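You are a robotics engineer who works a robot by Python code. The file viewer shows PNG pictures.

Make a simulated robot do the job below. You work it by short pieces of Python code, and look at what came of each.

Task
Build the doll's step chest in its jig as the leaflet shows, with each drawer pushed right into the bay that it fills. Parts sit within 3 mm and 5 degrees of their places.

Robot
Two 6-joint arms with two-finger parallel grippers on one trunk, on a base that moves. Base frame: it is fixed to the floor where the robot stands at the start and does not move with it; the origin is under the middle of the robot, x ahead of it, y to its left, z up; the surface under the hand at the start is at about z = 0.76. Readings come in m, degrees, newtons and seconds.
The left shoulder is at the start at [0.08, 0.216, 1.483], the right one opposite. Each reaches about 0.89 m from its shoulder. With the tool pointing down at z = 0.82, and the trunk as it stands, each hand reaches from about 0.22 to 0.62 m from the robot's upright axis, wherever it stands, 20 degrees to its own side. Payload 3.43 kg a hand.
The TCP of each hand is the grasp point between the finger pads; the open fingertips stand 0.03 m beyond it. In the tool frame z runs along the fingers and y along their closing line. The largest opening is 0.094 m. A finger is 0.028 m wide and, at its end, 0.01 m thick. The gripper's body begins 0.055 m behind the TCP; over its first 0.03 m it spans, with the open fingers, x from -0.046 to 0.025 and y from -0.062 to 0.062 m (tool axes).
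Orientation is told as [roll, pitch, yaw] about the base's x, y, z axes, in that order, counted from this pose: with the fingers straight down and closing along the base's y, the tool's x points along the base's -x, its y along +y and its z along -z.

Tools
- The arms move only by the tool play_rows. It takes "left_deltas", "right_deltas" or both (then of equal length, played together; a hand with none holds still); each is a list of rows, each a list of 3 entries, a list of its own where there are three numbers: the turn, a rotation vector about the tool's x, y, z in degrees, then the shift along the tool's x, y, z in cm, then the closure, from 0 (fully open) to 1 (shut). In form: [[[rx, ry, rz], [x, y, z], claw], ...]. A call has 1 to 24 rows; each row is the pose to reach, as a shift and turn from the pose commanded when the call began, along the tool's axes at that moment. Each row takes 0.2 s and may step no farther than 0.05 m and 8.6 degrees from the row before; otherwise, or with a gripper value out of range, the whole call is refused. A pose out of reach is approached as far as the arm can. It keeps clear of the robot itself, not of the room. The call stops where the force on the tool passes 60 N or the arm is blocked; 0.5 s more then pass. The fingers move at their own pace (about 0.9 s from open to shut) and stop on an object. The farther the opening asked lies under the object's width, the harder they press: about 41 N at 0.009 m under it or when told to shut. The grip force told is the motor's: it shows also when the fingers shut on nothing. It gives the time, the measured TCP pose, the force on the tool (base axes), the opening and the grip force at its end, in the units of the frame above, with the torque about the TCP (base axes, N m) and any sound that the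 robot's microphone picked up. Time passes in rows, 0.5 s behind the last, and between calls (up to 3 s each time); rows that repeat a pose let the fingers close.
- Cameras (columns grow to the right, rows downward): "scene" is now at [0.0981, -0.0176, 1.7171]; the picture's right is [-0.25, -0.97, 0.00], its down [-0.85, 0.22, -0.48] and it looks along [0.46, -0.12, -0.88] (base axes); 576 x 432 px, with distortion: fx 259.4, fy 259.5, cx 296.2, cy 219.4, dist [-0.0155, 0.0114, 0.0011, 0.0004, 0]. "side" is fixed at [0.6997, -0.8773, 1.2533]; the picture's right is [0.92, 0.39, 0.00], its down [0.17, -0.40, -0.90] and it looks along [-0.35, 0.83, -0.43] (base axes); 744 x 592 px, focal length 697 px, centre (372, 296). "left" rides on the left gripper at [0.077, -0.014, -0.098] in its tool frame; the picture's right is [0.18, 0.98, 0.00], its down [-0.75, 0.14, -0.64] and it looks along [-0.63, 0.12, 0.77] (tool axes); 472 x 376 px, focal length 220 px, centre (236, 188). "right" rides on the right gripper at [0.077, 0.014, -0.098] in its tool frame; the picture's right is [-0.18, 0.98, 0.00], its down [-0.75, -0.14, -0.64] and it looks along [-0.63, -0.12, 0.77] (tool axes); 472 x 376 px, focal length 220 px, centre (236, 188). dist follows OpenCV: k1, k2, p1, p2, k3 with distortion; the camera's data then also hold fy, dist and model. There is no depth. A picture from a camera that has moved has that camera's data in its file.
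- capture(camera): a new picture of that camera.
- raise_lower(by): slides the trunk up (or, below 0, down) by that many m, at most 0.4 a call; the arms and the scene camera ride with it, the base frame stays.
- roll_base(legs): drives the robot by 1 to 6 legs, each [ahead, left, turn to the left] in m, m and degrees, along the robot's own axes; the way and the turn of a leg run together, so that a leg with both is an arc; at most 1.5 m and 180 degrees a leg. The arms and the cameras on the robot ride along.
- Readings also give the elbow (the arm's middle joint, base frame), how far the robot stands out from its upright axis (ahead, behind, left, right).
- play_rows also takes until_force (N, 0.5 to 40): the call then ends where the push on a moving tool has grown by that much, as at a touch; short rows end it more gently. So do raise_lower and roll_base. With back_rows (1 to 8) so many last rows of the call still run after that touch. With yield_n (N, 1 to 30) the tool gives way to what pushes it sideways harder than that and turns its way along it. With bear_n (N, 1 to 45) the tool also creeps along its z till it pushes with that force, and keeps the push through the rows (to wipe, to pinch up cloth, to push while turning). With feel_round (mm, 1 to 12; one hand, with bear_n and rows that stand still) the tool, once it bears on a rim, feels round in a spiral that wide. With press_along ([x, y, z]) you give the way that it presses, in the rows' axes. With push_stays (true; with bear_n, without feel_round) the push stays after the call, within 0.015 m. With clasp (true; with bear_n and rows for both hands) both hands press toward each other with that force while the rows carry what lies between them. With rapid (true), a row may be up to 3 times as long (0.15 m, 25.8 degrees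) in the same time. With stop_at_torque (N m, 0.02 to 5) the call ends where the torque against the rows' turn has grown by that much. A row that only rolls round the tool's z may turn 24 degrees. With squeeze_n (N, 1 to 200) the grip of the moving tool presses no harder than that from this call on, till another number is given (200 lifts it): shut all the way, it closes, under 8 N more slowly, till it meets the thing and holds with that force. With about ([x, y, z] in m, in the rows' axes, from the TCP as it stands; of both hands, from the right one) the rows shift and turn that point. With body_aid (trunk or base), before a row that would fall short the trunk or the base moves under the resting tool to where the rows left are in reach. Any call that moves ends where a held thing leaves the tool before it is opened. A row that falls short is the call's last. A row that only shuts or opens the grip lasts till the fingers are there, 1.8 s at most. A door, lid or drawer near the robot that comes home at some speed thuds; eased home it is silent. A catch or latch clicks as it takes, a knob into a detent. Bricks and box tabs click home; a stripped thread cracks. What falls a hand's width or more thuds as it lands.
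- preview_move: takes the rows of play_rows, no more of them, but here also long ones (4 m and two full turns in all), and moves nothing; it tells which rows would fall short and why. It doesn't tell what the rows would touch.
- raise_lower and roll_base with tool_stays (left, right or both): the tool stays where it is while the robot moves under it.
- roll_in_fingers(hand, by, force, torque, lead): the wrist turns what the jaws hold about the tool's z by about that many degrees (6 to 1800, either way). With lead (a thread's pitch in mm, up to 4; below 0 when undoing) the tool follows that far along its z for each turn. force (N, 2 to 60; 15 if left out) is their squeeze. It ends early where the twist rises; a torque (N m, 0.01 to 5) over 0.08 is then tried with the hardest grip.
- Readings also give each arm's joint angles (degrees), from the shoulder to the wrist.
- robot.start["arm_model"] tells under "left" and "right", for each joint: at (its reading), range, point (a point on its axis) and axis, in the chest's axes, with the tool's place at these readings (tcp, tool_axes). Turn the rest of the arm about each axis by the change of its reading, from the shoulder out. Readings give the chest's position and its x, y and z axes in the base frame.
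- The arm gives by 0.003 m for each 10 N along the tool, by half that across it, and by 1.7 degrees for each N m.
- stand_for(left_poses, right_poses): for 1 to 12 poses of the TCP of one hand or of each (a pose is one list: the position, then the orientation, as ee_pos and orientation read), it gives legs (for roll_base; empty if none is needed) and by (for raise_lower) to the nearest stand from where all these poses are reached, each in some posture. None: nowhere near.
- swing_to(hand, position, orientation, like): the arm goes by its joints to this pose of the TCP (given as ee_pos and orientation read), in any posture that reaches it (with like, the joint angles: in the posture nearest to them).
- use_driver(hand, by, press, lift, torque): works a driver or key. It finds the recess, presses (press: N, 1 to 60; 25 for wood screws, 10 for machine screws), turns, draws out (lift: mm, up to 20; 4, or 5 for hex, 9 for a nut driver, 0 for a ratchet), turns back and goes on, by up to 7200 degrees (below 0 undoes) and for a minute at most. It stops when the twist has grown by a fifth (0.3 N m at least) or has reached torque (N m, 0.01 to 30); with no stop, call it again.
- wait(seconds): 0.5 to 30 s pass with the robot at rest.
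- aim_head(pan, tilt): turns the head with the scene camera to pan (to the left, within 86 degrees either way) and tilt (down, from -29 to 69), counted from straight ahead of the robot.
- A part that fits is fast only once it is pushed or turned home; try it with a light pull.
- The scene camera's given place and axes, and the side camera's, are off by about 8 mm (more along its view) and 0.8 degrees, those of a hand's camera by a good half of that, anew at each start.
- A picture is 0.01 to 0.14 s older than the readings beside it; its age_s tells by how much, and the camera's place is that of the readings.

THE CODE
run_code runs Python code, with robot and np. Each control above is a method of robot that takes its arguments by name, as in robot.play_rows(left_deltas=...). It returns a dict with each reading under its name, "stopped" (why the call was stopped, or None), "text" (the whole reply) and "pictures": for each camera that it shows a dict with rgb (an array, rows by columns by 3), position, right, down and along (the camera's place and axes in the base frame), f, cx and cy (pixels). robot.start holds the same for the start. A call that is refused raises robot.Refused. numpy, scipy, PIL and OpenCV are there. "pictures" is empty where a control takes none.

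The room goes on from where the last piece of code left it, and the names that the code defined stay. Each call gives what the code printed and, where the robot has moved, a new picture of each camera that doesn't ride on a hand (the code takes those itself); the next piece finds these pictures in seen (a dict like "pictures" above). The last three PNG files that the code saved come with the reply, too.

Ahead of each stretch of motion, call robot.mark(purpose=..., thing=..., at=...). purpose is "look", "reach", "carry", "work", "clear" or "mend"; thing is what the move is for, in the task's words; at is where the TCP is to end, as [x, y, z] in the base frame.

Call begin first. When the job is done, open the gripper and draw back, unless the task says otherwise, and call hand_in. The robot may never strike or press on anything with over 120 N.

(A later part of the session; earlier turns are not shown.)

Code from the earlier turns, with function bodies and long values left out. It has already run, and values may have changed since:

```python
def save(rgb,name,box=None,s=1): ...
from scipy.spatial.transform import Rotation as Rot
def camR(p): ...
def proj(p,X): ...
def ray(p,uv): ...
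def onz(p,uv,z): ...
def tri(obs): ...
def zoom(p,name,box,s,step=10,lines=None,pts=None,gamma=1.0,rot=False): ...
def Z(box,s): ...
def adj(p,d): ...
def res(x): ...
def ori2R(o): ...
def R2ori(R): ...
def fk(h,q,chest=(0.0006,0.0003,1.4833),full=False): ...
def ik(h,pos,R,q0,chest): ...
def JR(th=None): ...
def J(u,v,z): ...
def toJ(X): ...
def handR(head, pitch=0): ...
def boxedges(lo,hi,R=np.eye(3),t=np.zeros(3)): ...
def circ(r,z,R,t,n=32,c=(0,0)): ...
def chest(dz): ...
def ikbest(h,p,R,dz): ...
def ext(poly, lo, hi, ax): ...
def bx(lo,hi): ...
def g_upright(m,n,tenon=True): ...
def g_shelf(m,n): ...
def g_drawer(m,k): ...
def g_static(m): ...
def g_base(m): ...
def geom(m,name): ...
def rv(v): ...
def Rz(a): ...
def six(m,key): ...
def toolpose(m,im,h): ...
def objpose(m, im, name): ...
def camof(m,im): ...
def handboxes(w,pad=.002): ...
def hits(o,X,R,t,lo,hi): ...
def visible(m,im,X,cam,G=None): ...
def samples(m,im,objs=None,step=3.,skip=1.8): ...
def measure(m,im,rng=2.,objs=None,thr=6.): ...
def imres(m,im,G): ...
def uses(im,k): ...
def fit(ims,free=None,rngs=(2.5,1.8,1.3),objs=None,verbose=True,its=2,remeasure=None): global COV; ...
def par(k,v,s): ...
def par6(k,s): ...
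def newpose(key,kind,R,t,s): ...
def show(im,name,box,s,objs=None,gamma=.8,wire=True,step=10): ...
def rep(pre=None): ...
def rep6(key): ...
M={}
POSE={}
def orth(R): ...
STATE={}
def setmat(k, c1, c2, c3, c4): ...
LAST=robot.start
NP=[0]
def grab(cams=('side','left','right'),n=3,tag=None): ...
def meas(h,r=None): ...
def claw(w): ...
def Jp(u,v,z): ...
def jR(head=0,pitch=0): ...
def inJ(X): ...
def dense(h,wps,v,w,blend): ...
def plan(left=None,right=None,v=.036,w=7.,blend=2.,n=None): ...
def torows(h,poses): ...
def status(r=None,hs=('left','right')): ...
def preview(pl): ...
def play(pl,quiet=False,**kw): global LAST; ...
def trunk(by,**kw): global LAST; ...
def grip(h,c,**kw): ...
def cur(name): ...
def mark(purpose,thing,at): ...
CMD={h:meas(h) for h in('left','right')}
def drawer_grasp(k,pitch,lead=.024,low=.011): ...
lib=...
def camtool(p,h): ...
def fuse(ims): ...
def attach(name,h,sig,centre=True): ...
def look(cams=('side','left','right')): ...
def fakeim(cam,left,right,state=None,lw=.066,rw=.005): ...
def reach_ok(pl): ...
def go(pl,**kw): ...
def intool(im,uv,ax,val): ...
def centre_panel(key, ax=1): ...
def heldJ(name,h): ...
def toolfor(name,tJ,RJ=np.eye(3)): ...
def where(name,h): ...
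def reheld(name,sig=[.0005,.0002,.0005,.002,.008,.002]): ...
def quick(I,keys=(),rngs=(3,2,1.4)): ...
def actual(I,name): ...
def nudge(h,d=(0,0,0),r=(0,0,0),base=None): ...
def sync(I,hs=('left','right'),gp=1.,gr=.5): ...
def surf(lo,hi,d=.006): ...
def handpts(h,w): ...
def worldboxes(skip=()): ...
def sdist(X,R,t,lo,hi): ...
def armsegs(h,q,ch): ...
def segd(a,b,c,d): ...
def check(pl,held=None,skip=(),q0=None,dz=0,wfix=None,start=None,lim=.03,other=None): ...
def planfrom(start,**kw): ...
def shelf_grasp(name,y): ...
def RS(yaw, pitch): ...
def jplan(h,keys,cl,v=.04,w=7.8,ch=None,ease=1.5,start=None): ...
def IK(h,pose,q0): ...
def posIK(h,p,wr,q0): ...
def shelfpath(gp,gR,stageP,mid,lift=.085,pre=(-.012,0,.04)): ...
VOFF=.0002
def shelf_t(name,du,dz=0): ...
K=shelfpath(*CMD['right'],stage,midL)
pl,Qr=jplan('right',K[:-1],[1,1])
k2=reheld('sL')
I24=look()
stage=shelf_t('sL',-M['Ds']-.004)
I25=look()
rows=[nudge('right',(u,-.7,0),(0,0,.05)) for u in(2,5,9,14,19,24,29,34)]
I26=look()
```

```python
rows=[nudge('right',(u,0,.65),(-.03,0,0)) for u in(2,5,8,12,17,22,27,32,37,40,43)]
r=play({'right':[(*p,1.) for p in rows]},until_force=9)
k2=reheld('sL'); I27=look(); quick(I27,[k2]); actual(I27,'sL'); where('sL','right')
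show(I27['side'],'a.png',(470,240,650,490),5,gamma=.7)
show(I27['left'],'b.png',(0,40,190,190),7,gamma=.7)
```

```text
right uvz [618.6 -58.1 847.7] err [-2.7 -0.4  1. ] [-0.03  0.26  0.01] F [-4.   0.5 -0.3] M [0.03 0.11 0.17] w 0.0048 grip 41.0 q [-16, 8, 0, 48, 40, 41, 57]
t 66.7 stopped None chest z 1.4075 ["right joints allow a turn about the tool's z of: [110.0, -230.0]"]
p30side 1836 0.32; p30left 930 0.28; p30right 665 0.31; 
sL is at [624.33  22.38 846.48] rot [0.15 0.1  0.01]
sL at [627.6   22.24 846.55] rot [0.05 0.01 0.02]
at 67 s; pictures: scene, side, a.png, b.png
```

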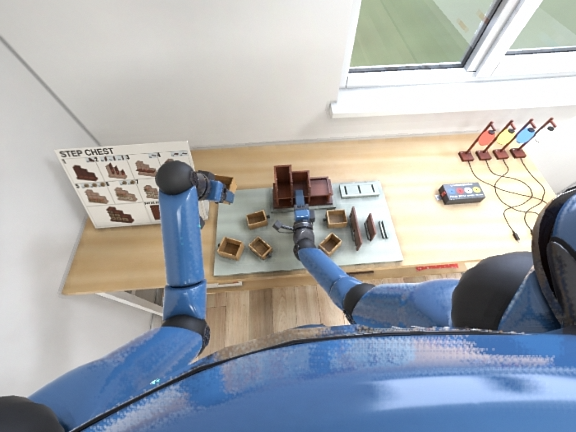

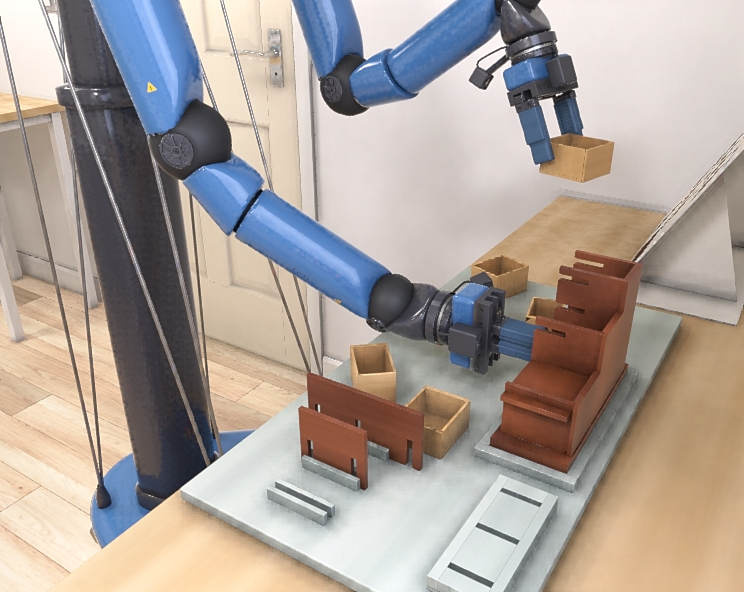

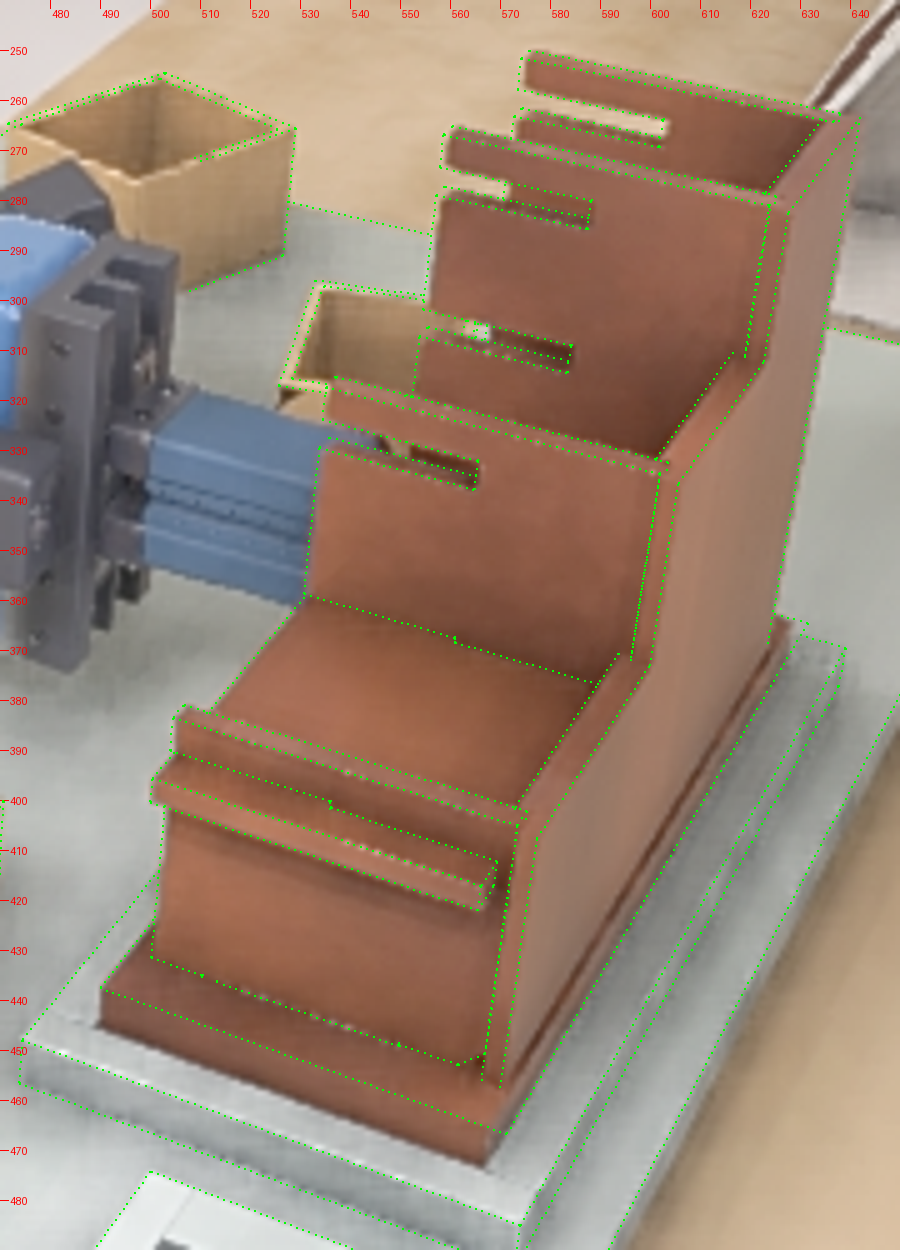

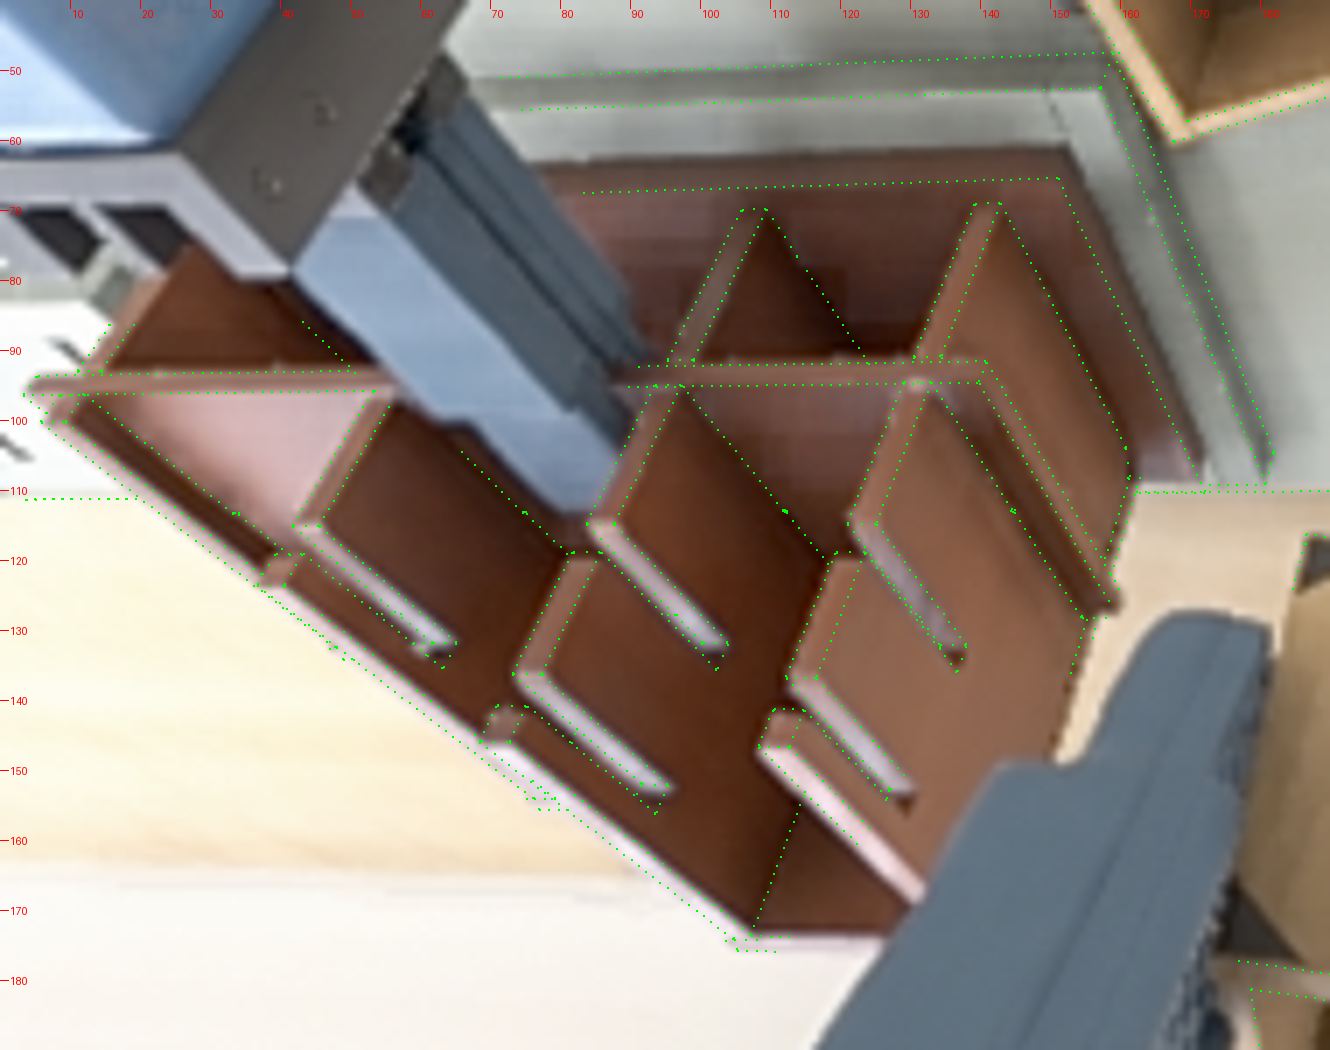

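```python
lib=lib.replace("""    if name in('static','base'): return Rj,np.zeros(3)
""","""    if name=='static': return Rj,np.zeros(3)
    Rc,tc=chestT(m,im.get('ck'))
    if name=='base': return Rj@Rc,Rj@tc
""").replace("""    if kind in('jig','mat'): return Rj@R,Rj@t
    Rt,tt=toolpose""","""    if kind=='chest': return Rj@Rc@R,Rj@(Rc@t+tc)
    if kind in('jig','mat'): return Rj@R,Rj@t
    Rt,tt=toolpose""").replace("""    if b.startswith('cam'):""","""    if b==im.get('ck'): return True
    if b.startswith('cam'):""")+'''
def chestT(m,ck):
    if ck is None: return np.eye(3),np.zeros(3)
    d=six(m,ck); R=rv(d[3:]); c=np.array([.66,-.073,.797]); return R,c+d[:3]-R@c
'''
exec(lib); CK=[None]
for k in('uT1','uM1','uS1'): POSE[k]=('chest',)+POSE[k][1:]
def newchest():
    old=six(M,CK[0]) if CK[0] else np.zeros(6); CK[0]='ch%d'%NP[0]
    for i,s in enumerate([.0005,.0005,.00005,.0002,.0002,.003]): par(CK[0]+'.%d'%i,old[i],s)
    return CK[0]
def look(cams=('side','left','right')):
    I=grab(cams); fuse(I)
    for im in I.values(): im['ck']=CK[0]
    return I
def cur(name):
    key=STATE[name]; kind,Rn,tn=POSE[key]
    if kind in('left','right'):
        d=six(M,key); return rv(d[3:])@Rn,tn+d[:3]
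    return objpose(M,dict(state=STATE,ck=CK[0]),name)
def toolfor(name,tJ,RJ=np.eye(3)):
    R,t=cur(name); Rj=Rz(M['th']); Rc,tc=chestT(M,CK[0]); Rt=Rj@Rc@RJ@R.T; return Rj@(Rc@np.array(tJ)+tc)-Rt@t,Rt
def actual(I,name):
    im=next(iter(I.values())); R,t=objpose(M,im,name); Rb,tb=objpose(M,im,'base'); R=Rb.T@R; t=(t-tb)@Rb
    print(name,'is at',np.round(t*1000,2),'rot',np.round(np.degrees(Rot.from_matrix(R).as_rotvec()),2),'(chest frame)'); return R,t
ck=newchest()
for im in I27.values(): im['ck']=ck
quick(I27,[k2,ck]); rep6(ck); actual(I27,'sL')
def back_path(p0,mid,gp,up=.045):
    qa=IK('right',p0,LAST['right_joint angles']); qb=IK('right',(p0[0]+Jp(-.025,0,0),p0[1]),qa); qc=IK('right',(p0[0]+Jp(-.055,0,.008),p0[1]),qa); K=[qa,qb,qc]
    for p,wr in mid: K.append(posIK('right',Jp(*p),wr,K[-1]))
    return K+[IK('right',(gp+[0,0,up],jR()),[25,10,0,95,0,-100,-15])]
gM,_=shelf_grasp('sM',-.080)
p0=nudge('right',(-2.5,0,-.5))
K=back_path(p0,[((.54,-.075,.89),(48,22,38)),((.535,-.12,.915),(28,-22,28)),((.528,-.19,.92),(10,-66,5))],gM)
pl,Qr=jplan('right',K,[claw(.022),claw(.028)])
sv=STATE['sL']; newpose('sL1','chest',np.eye(3),[.6240,.0225,.8456],[.0006,.0005,.0005,.004,.008,.004]); STATE['sL']='sL1'
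check(pl,start={'right':(*p0,claw(.022))}); preview(pl)
```

```text
p30side 1841 0.27; p30left 932 0.24; p30right 796 0.5; 
ch31 [ 0.68 -0.2   0.09  0.    0.01 -0.12] sd [0.05 0.1  0.04 0.01 0.01 0.03] 
sL is at [623.8   22.35 845.84] rot [-0.04  0.07  0.07] (chest frame)
right 21 rows; joint margins [ 87  48  99  34 115  10 116] ikerr 0.0 max step [ 5  7  0 11  7 12  7] end [  17    9    0   96    0 -105   -7]
    fingers-sL 8@0, fingers-uT 9@0, forearm-B 13@0, body-B 13@3, wrist-B 15@0, fingers-sM 19@18, body-static 19@0, forearm-static 19@0, fingers-uM 20@0, fingers-base 23@0, wrist-static 27@0
    arm to arm 137@0
rows 21 every row is in reach
at 67 s; pictures: scene, side
```

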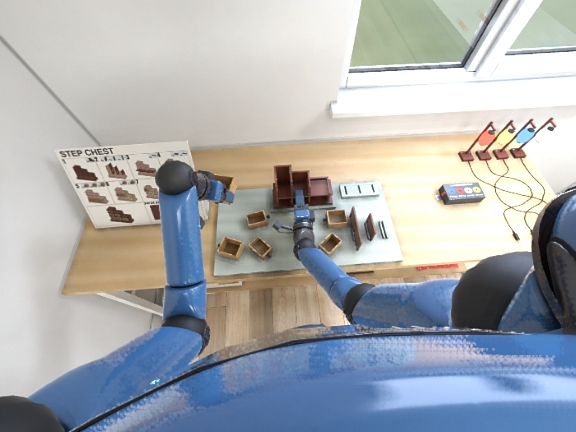

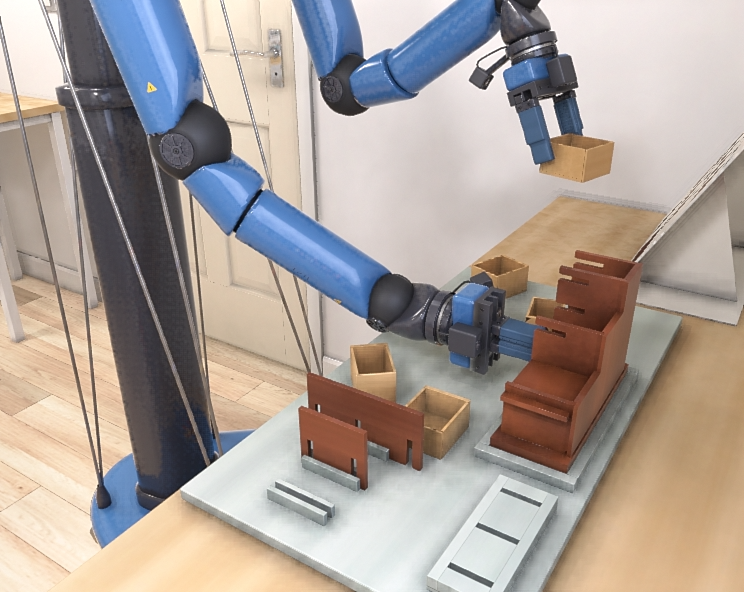

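```python
mark('clear','long shelf',p0[0]+Jp(-.055,0,.008))
play({'right':[(*p0,1.),(*p0,claw(.022)),(*p0,claw(.022))]},quiet=True)
mark('reach','medium shelf',gM)
go(pl)
ck=newchest(); I28=look(); quick(I28,[ck,'sL1']); rep6(ck); actual(I28,'sL')
sync(I28,('right',),.6,.5)
gM,gMR=shelf_grasp('sM',-.080)
pl=plan(right=[(gM,gMR,claw(.018))],v=.022); check(pl)
show(I28['side'],'a.png',(470,240,650,490),5,gamma=.7)
```

```text
right uvz [ 519.7 -249.3  896.5] err [ 0.1 -0.8  1. ] [-0.2 -0.3 -0.3] F [ 0.5 -0.4  0.8] M [-0.01 -0.03 -0.02] w 0.0278 grip 0.1 q [17, 8, 0, 96, 0, -105, -7]
t 72.7 stopped None chest z 1.4077 ["right joints allow a turn about the tool's z of: [180.0, -160.0]"]
p31side 1851 0.27; p31left 1088 0.23; p31right 891 0.26; 
ch31 [ 0.42 -0.33  0.07  0.01  0.01 -0.05] sd [0.05 0.08 0.04 0.01 0.01 0.03] 
sL is at [623.79  22.48 845.46] rot [-0.04 -0.17  0.05] (chest frame)
right sync [ 0.46 -0.02  0.71] [-0.14 -0.18 -0.28]
right 5 rows; joint margins [ 90  74  99  51 164  11 165] ikerr 0.0 max step [0 0 0 3 0 3 0] end [ 17   8   0  89   0 -97  -7]
    fingers-sM 6@4, fingers-C 11@4, fingers-sS 28@4, fingers-static 29@4
    arm to arm 290@4
at 73 s; pictures: scene, side, a.png
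```

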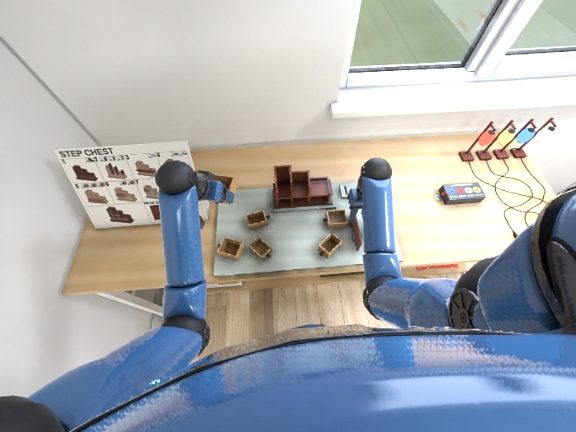

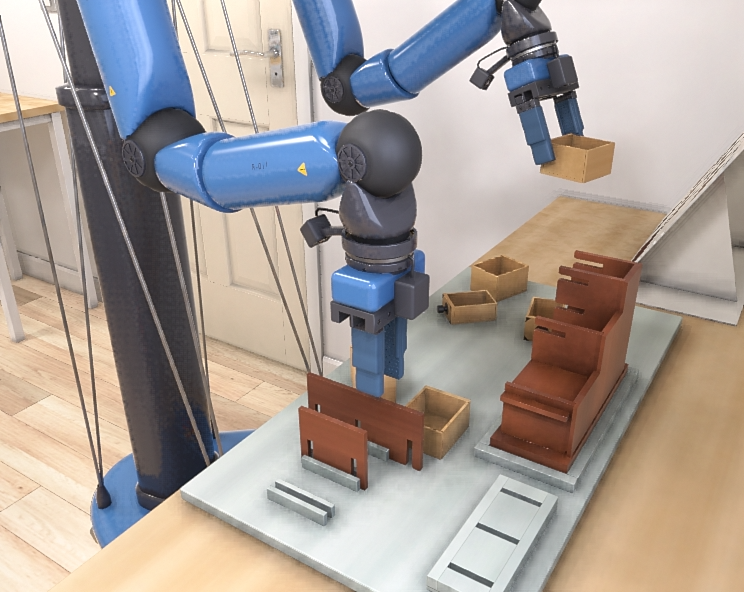

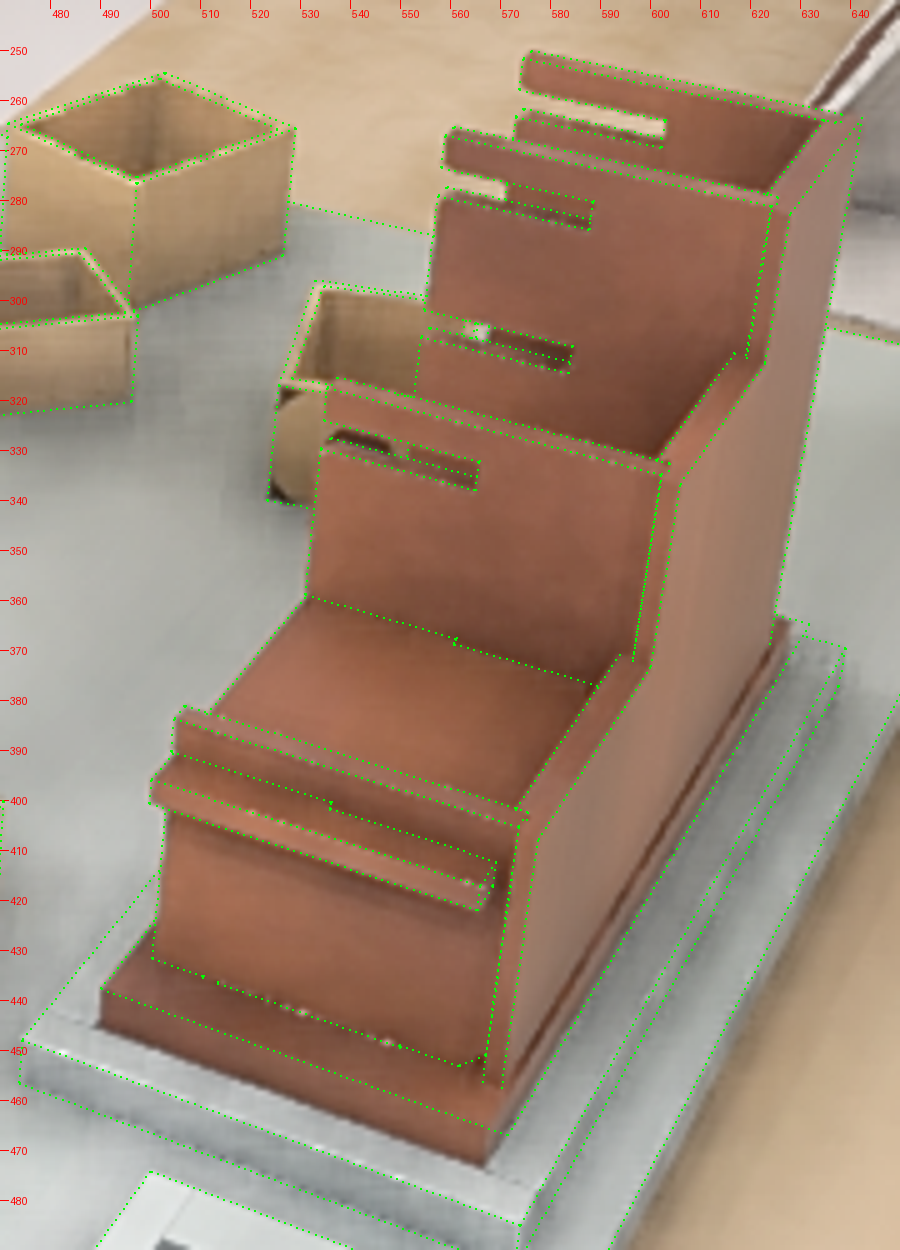

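```python
go(pl,quiet=True)
r=grip('right',1.0)
kM=attach('sM','right',[.001]*3+[.012]*3); centre_panel(kM,2)
I29=look(('side','right')); quick(I29,[kM]); rep6(kM)
VOFF=0
stage=shelf_t('sM',-M['Ds']-.005); print(inJ(stage[0]))
midM=[((.52,-.21,.955),(4,-92,20)),((.52,-.16,.96),(14,-60,40)),((.52,-.105,.945),(33,-18,42)),((.524,-.07,.925),(55,18,33))]
K=shelfpath(*CMD['right'],stage,midM,lift=.075,pre=(-.008,0,.012)); pl,Qr=jplan('right',K,[1,1]); print(np.round(K))
q=check({'right':pl['right'][1:]},q0={'right':Qr[0]},start={'right':pl['right'][0]}); preview(pl)
```

```text
right uvz [ 518.5 -248.3  850.7] err [-1.2  0.1  0.2] [ 0.  -0.   0.2] F [-1.   0.3  0.1] M [-0.01  0.01  0.02] w 0.0048 grip 40.7 q [17, 8, 0, 89, 0, -97, -7]
t 74.9 stopped None chest z 1.4076 ["right joints allow a turn about the tool's z of: [180.0, -160.0]"]
p32side 1824 0.27; p32right 900 0.29; 
sMh32 [ 0.73 -0.04  0.41  0.04  0.03 -0.  ] sd [0.13 0.06 0.21 0.08 0.15 0.08] ('at', array([80.73, -0.04,  6.43]))
[ 0.5438 -0.0584  0.8901]
[[  17.    8.    0.   89.    0.  -97.   -7.]
 [  17.    9.    0.   95.    0. -104.   -7.]
 [  17.   10.    0.  100.    0. -110.   -7.]
 [  13.   -2.    0.  117.    4.  -92.   20.]
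 [  10.  -15.    0.  120.   14.  -60.   40.]
 [   1.  -21.    0.  108.   33.  -18.   42.]
 [ -15.  -17.    0.   93.   55.   18.   33.]
 [ -23.  -10.    0.   80.   63.   38.   33.]
 [ -22.   -8.    0.   76.   59.   38.   37.]]
right 21 rows; joint margins [ 84  45  99  27 102   5 130] ikerr 0.0 max step [ 6  4  0  8  8 11  7] end [-22  -8   0  76  59  38  37]
    held-base 5@20, held-uT 5@20, held-uM 5@20, held-static 14@0, held-C 21@0
    arm to arm 137@19
rows 22 every row is in reach
at 75 s; pictures: scene, side
```

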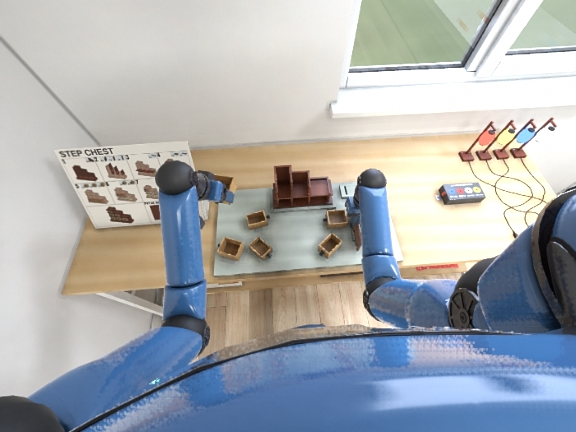

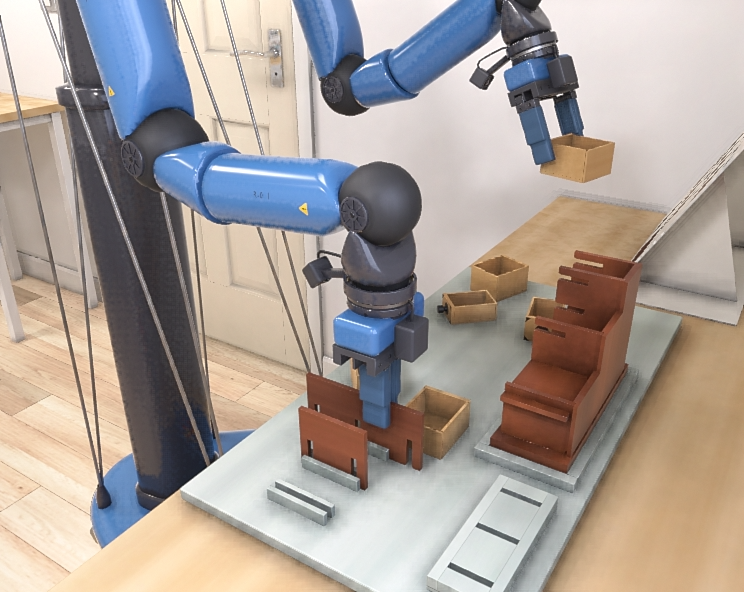

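```python
stage=shelf_t('sM',-M['Ds']-.007)
K=shelfpath(*CMD['right'],stage,midM,lift=.075,pre=(-.008,0,.012)); pl,Qr=jplan('right',K,[1,1])
mark('carry','medium shelf',shelf_t('sM',0)[0])
go(pl)
k2=reheld('sM'); I30=look(); quick(I30,[k2],rngs=(4,2.5,1.4)); rep6(k2); actual(I30,'sM'); print('aim',M['vL'],M['zb']+M['z2'])
show(I30['right'],'a.png',(0,0,472,260),3,gamma=.7)
show(I30['side'],'c.png',(370,220,650,490),4.5,gamma=.7)
```

```text
right uvz [542.5 -58.8 890.9] err [ 0.6 -0.4  0.8] [0.19 0.13 0.17] F [-0.4 -0.8 -0.4] M [-0.02  0.03 -0.02] w 0.0047 grip 40.5 q [-23, -9, 0, 77, 60, 38, 37]
t 79.8 stopped None chest z 1.4077 ["right joints allow a turn about the tool's z of: [130.0, -210.0]"]
p33side 1855 0.26; p33left 1016 0.24; p33right 802 0.28; 
sMh33 [-0.08 -0.12 -0.31 -0.06  0.2  -0.06] sd [0.15 0.06 0.18 0.06 0.11 0.06] ('at', array([80.64, -0.17,  6.12]))
sM is at [547.53  22.85 890.03] rot [ 0.27 -0.03  0.43] (chest frame)
aim 0.022550392929677344 0.889980218134247
at 80 s; pictures: scene, side, a.png, c.png
```

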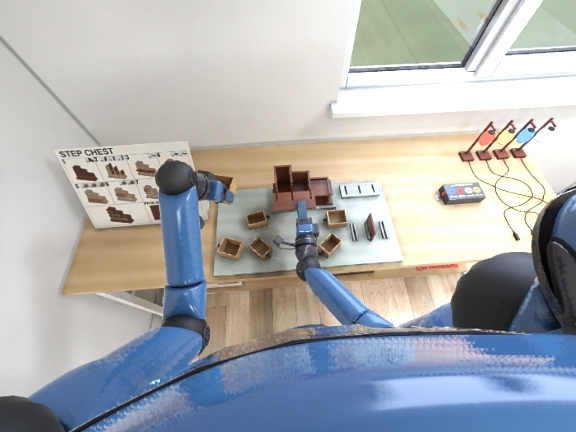

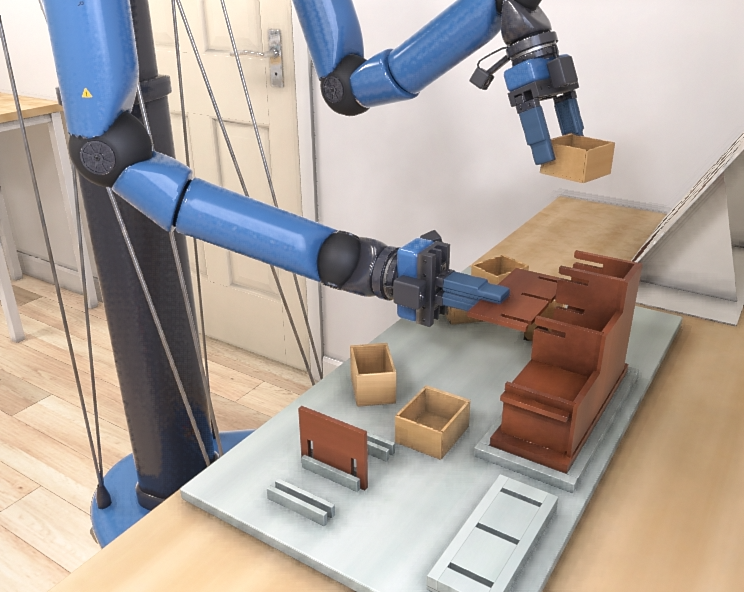

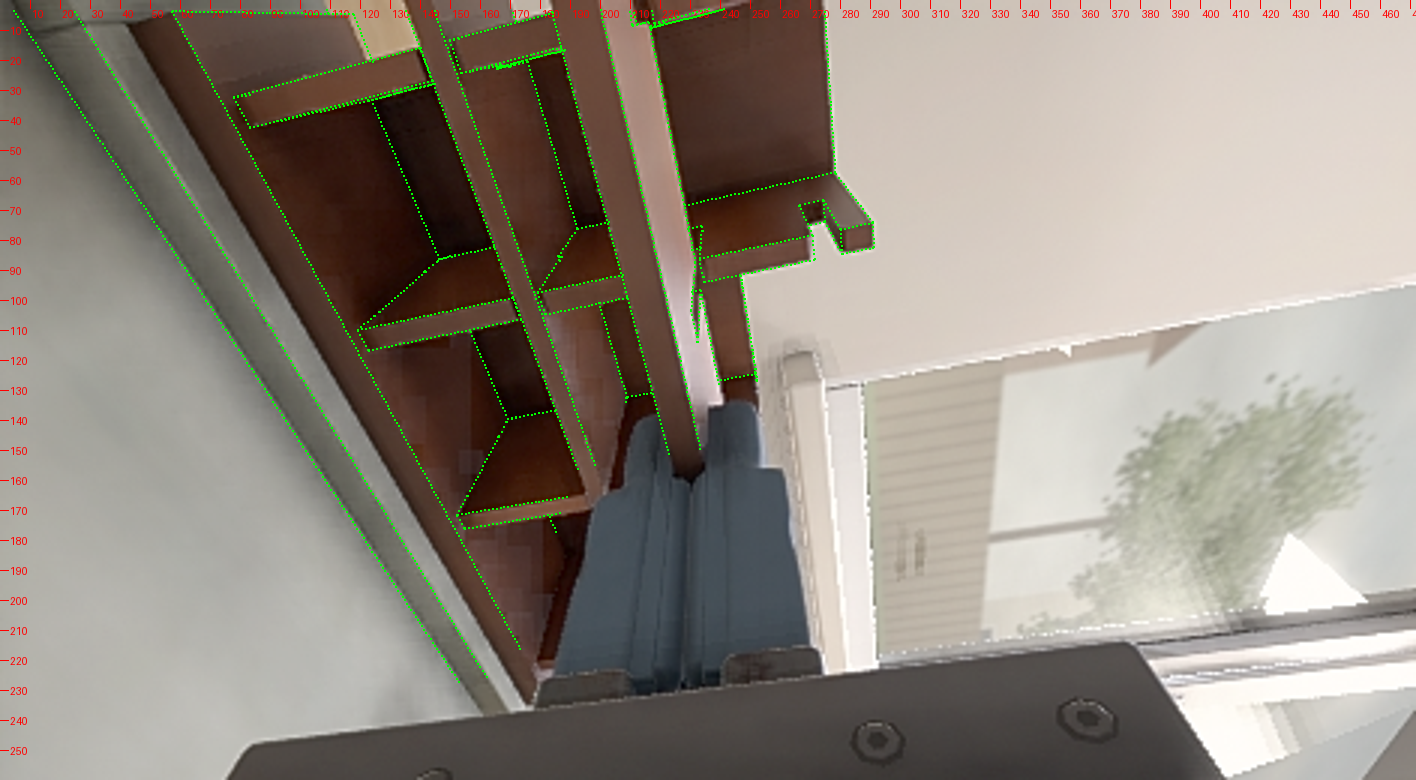

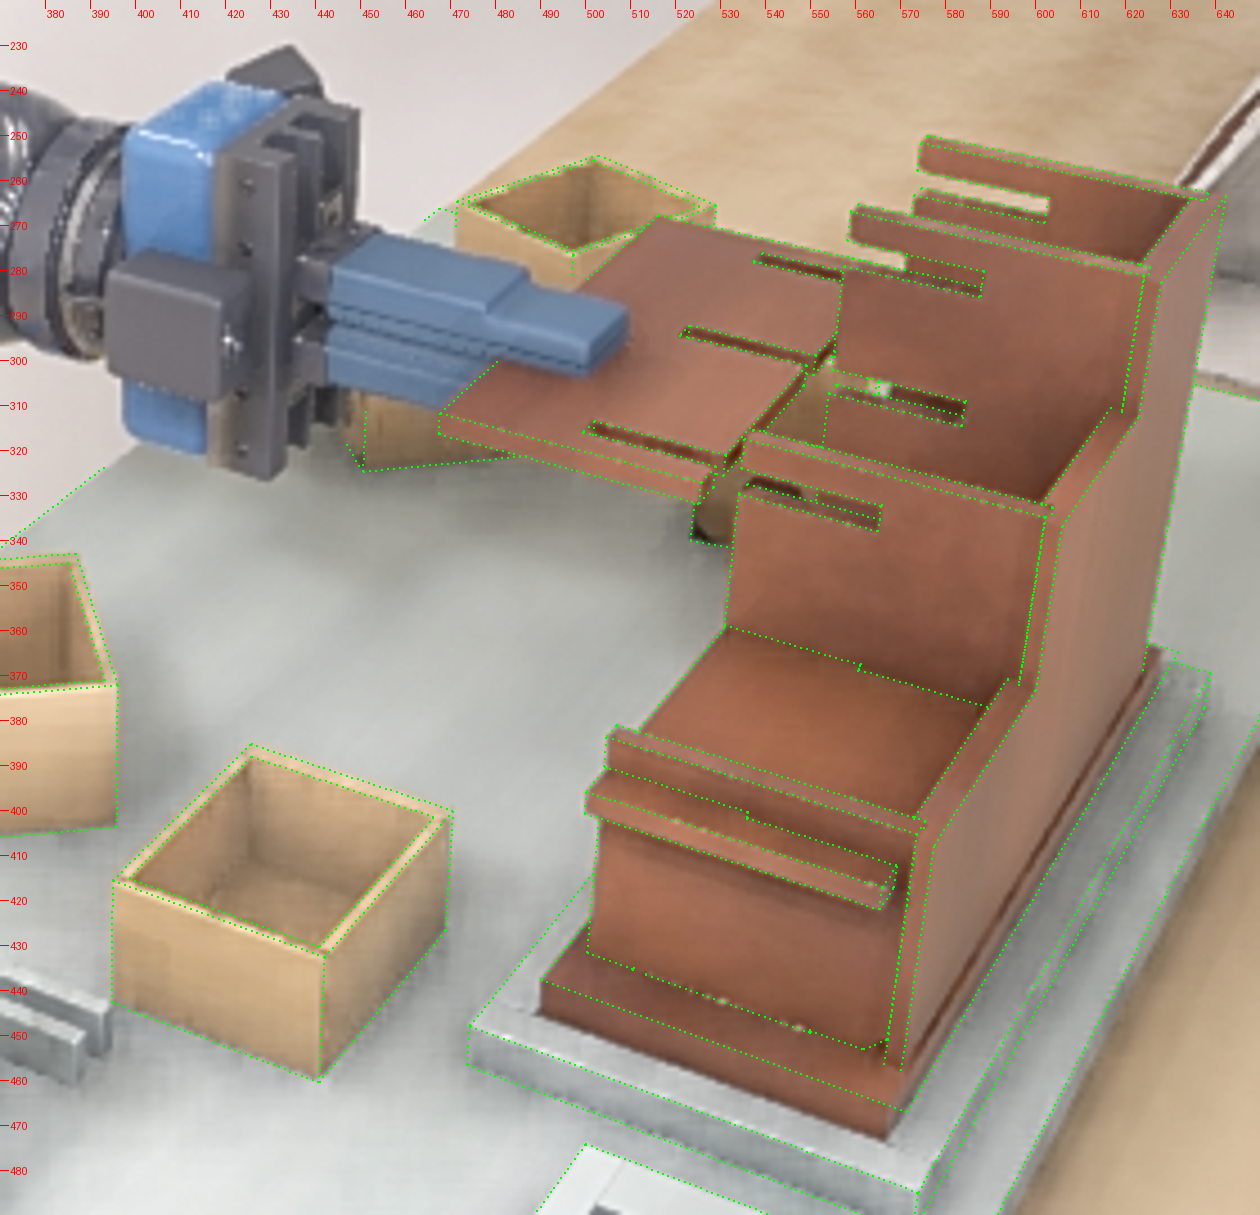

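```python
sync(I30,('right',),1,.8)
mark('work','medium shelf',shelf_t('sM',0)[0])
us=[-M['Ds']-.004,-M['Ds']-.001]+list(np.linspace(-M['Ds']+.003,-.001,14))+[.003]
r=play({'right':[(*shelf_t('sM',u,.0002),1.) for u in us]},until_force=8)
ck=newchest(); k2=reheld('sM'); I31=look(); quick(I31,[k2,ck]); rep6(ck); actual(I31,'sM'); where('sM','right')
show(I31['side'],'a.png',(470,240,650,490),5,gamma=.7)
```

```text
right sync [ 0.34  0.36 -0.28] [0.32 0.04 0.23]
right uvz [619.1 -59.3 889.6] err [-1.9 -1.  -0.7] [0.04 0.07 0.06] F [-1.5 -0.7 -0.6] M [-0.02 -0.01  0.15] w 0.0047 grip 40.8 q [-16, 2, 0, 65, 51, 33, 44]
t 83.6 stopped None chest z 1.4082 ["right joints allow a turn about the tool's z of: [130.0, -210.0]"]
p34side 1697 0.25; p34left 856 0.23; p34right 768 0.38; 
ch34 [ 0.34 -0.33  0.03  0.    0.01 -0.05] sd [0.05 0.09 0.04 0.01 0.01 0.03] 
sM is at [623.94  22.35 890.01] rot [0.09 0.05 0.07] (chest frame)
sM at [627.02  22.25 890.28] rot [-0.01  0.   -0.13]
at 84 s; pictures: scene, side, a.png
```

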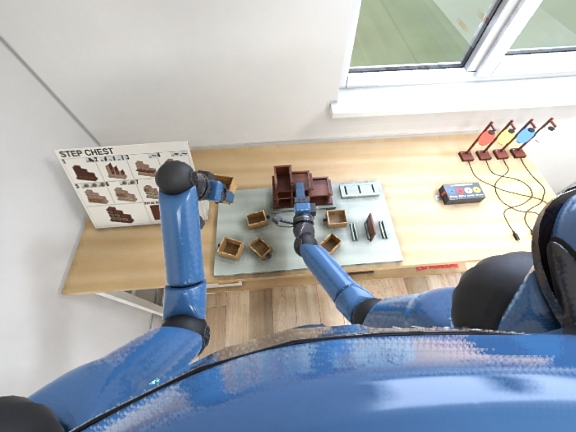

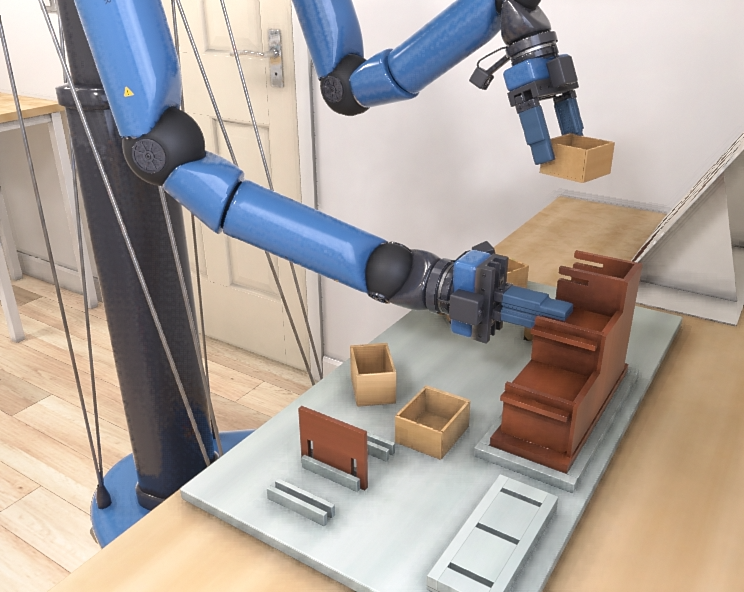

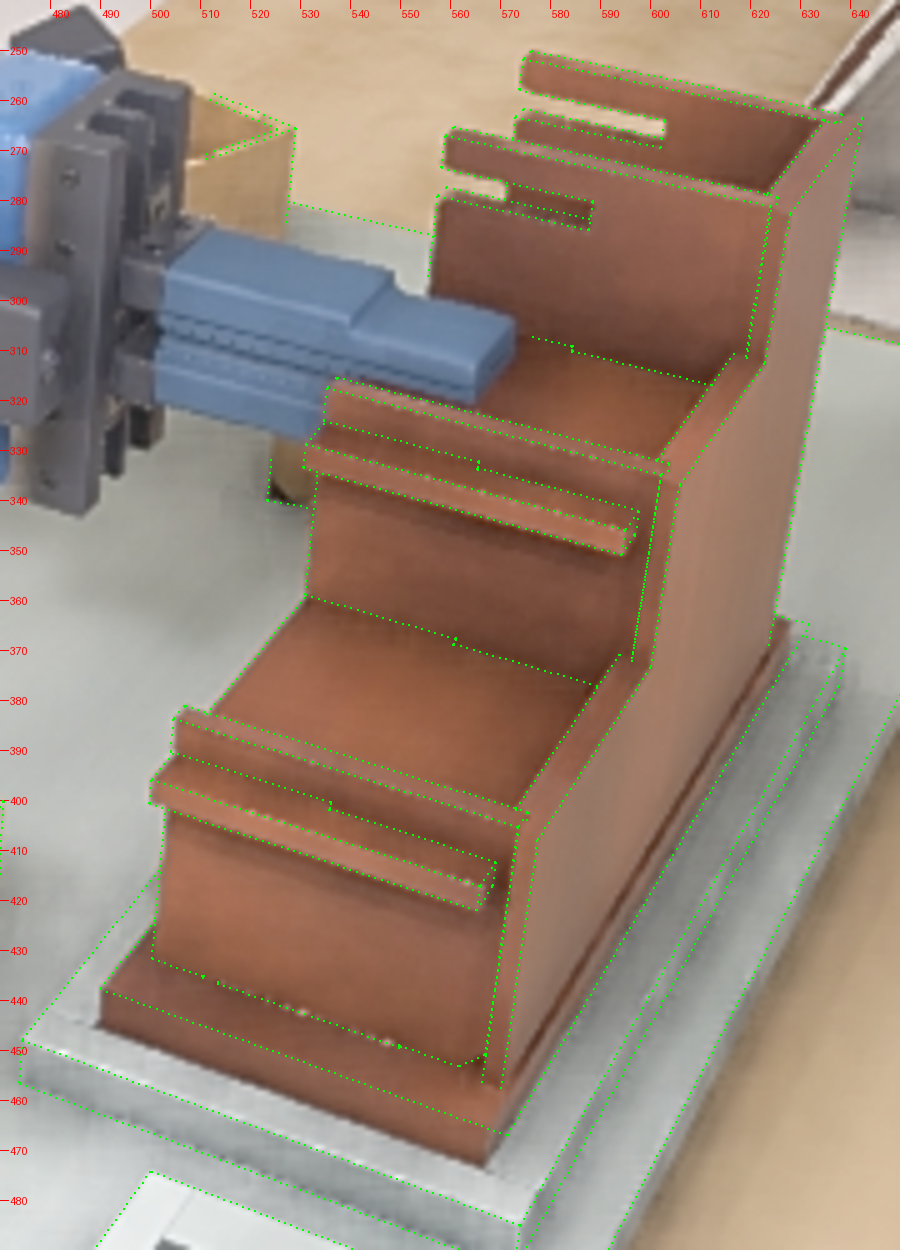

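```python
gS,_=shelf_grasp('sS',-.027)
p0=nudge('right',(-1.8,0,-.2))
K=back_path(p0,[((.54,-.085,.91),(52,18,32)),((.53,-.14,.925),(28,-25,22)),((.515,-.23,.925),(10,-68,0))],gS)
pl,Qr=jplan('right',K,[claw(.022),claw(.028)])
newpose('sM1','chest',np.eye(3),[.6240,.0225,.8895],[.0006,.0005,.0005,.004,.008,.004]); STATE['sM']='sM1'
check(pl,start={'right':(*p0,claw(.022))}); reach_ok(pl)
mark('clear','medium shelf',p0[0]+Jp(-.055,0,.008))
play({'right':[(*p0,1.),(*p0,claw(.022)),(*p0,claw(.022))]},quiet=True)
mark('reach','short shelf',gS)
go(pl)
ck=newchest(); I32=look(); quick(I32,[ck,'sM1','sL1']); rep6(ck); actual(I32,'sM'); actual(I32,'sL')
sync(I32,('right',),.6,.5)
gS,gSR=shelf_grasp('sS',-.027)
go(plan(right=[(gS,gSR,claw(.018))],v=.022),quiet=True)
r=grip('right',1.0)
kS=attach('sS','right',[.001]*3+[.012]*3); centre_panel(kS,2)
I33=look(('side','right')); quick(I33,[kS]); rep6(kS)
stage=shelf_t('sS',-M['Ds']-.007); print(inJ(stage[0]))
midS=[((.505,-.24,.945),(5,-90,5)),((.51,-.17,.955),(18,-58,22)),((.515,-.095,.955),(40,-18,25)),((.522,-.035,.945),(62,20,22))]
K=shelfpath(*CMD['right'],stage,midS,lift=.06,pre=(-.008,-.002,.005)); pl,Qr=jplan('right',K,[1,1]); print(np.round(K))
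q=check({'right':pl['right'][1:]},q0={'right':Qr[0]},start={'right':pl['right'][0]}); preview(pl)
```

```text
right 21 rows; joint margins [ 82  47  99  31 106  10 129] ikerr 0.0 max step [ 5  6  0  9  6 11  5] end [  25    7    0   98    0 -105  -15]
    fingers-sM 8@0, fingers-uT 10@0, fingers-sL 18@0, fingers-uM 20@0, fingers-sS 21@19
    arm to arm 111@0
right uvz [ 497.3 -303.6  898.2] err [-1.4 -0.   2.5] [-0.1 -0.2 -0.3] F [0.2 0.  0.2] M [ 0.02 -0.03 -0.02] w 0.0281 grip 0.0 q [25, 7, 0, 99, 0, -106, -15]
t 89.7 stopped None chest z 1.4083 ["right joints allow a turn about the tool's z of: [180.0, -150.0]"]
p35side 1850 0.27; p35left 1135 0.22; p35right 690 0.27; 
ch35 [ 0.42 -0.31  0.03  0.01  0.01 -0.04] sd [0.05 0.09 0.04 0.01 0.01 0.03] 
sM is at [623.97  22.36 889.48] rot [-0.06 -0.24  0.03] (chest frame)
sL is at [623.94  22.58 845.63] rot [-0.01 -0.15  0.02] (chest frame)
right sync [-1.36 -0.18  2.75] [-0.17 -0.08 -0.26]
right uvz [ 499.7 -303.1  850.3] err [ 1.   0.4 -0.4] [-0.1  0.1  0.2] F [1.1 1.3 0.2] M [0.01 0.01 0.03] w 0.0049 grip 41.4 q [25, 7, 0, 91, 0, -97, -16]
t 91.8 stopped None chest z 1.4083 ["right joints allow a turn about the tool's z of: [180.0, -150.0]"]
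p36side 1790 0.27; p36right 497 0.34; 
sSh36 [ 0.27 -0.07  0.8  -0.04  0.06 -0.04] sd [0.11 0.06 0.18 0.09 0.14 0.1 ] ('at', array([27.27, -0.07,  6.82]))
[ 0.5415 -0.005   0.9262]
[[  25.    7.    0.   91.    0.  -97.  -15.]
 [  25.    7.    0.   97.    0. -104.  -15.]
 [  25.    7.    0.  100.    0. -108.  -15.]
 [  18.   -5.    0.  118.    5.  -90.    5.]
 [  13.  -17.    0.  121.   18.  -58.   22.]
 [   1.  -22.    0.  110.   40.  -18.   25.]
 [ -20.  -16.    0.   95.   62.   20.   22.]
 [ -32.   -8.    0.   84.   75.   44.   21.]
 [ -31.   -6.    0.   81.   74.   43.   22.]]
right 20 rows; joint margins [ 75  45  99  26  89   9 147] ikerr 0.0 max step [ 7  5  0  6  7 12  7] end [-31  -6   0  81  74  43  22]
    held-base 7@19, held-uT 7@19, held-static 14@0
    arm to arm 89@19
rows 21 every row is in reach
at 92 s; pictures: scene, side
```

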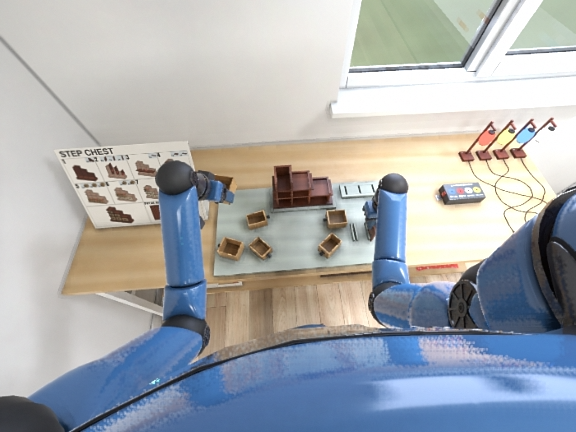

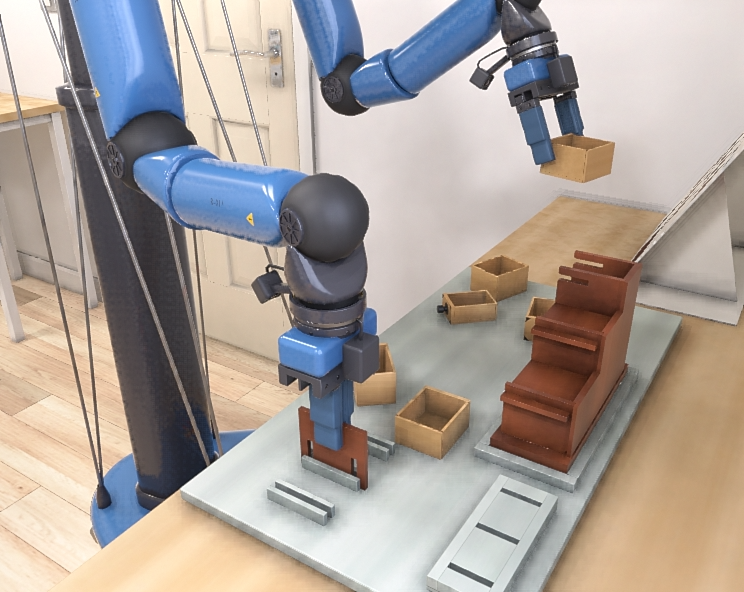

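```python
mark('carry','short shelf',shelf_t('sS',0)[0])
go(pl)
k2=reheld('sS'); I34=look(); quick(I34,[k2],rngs=(4,2.5,1.4)); rep6(k2); actual(I34,'sS'); print('aim',M['vL'],M['zb']+M['z3'])
show(I34['right'],'a.png',(0,0,472,260),3,gamma=.7)
show(I34['side'],'c.png',(400,170,650,420),5,gamma=.7)
```

```text
right uvz [541.7  -4.6 925.1] err [ 0.2  0.4 -1.1] [0.16 0.05 0.05] F [-0.2 -0.1 -0.3] M [-0.01  0.03 -0.02] w 0.0048 grip 41.3 q [-32, -6, 0, 81, 74, 44, 22]
t 96.5 stopped None chest z 1.4083 ["right joints allow a turn about the tool's z of: [150.0, -190.0]"]
p37side 1841 0.27; p37left 991 0.26; p37right 758 0.28; 
sSh37 [ 0.2  -0.12 -0.55  0.09 -0.05 -0.16] sd [0.1  0.06 0.17 0.07 0.12 0.08] ('at', array([27.47, -0.19,  6.27]))
sS is at [546.79  23.12 923.65] rot [ 0.03  0.09 -0.03] (chest frame)
aim 0.022550392929677344 0.9260382418528992
at 97 s; pictures: scene, side, a.png, c.png
```

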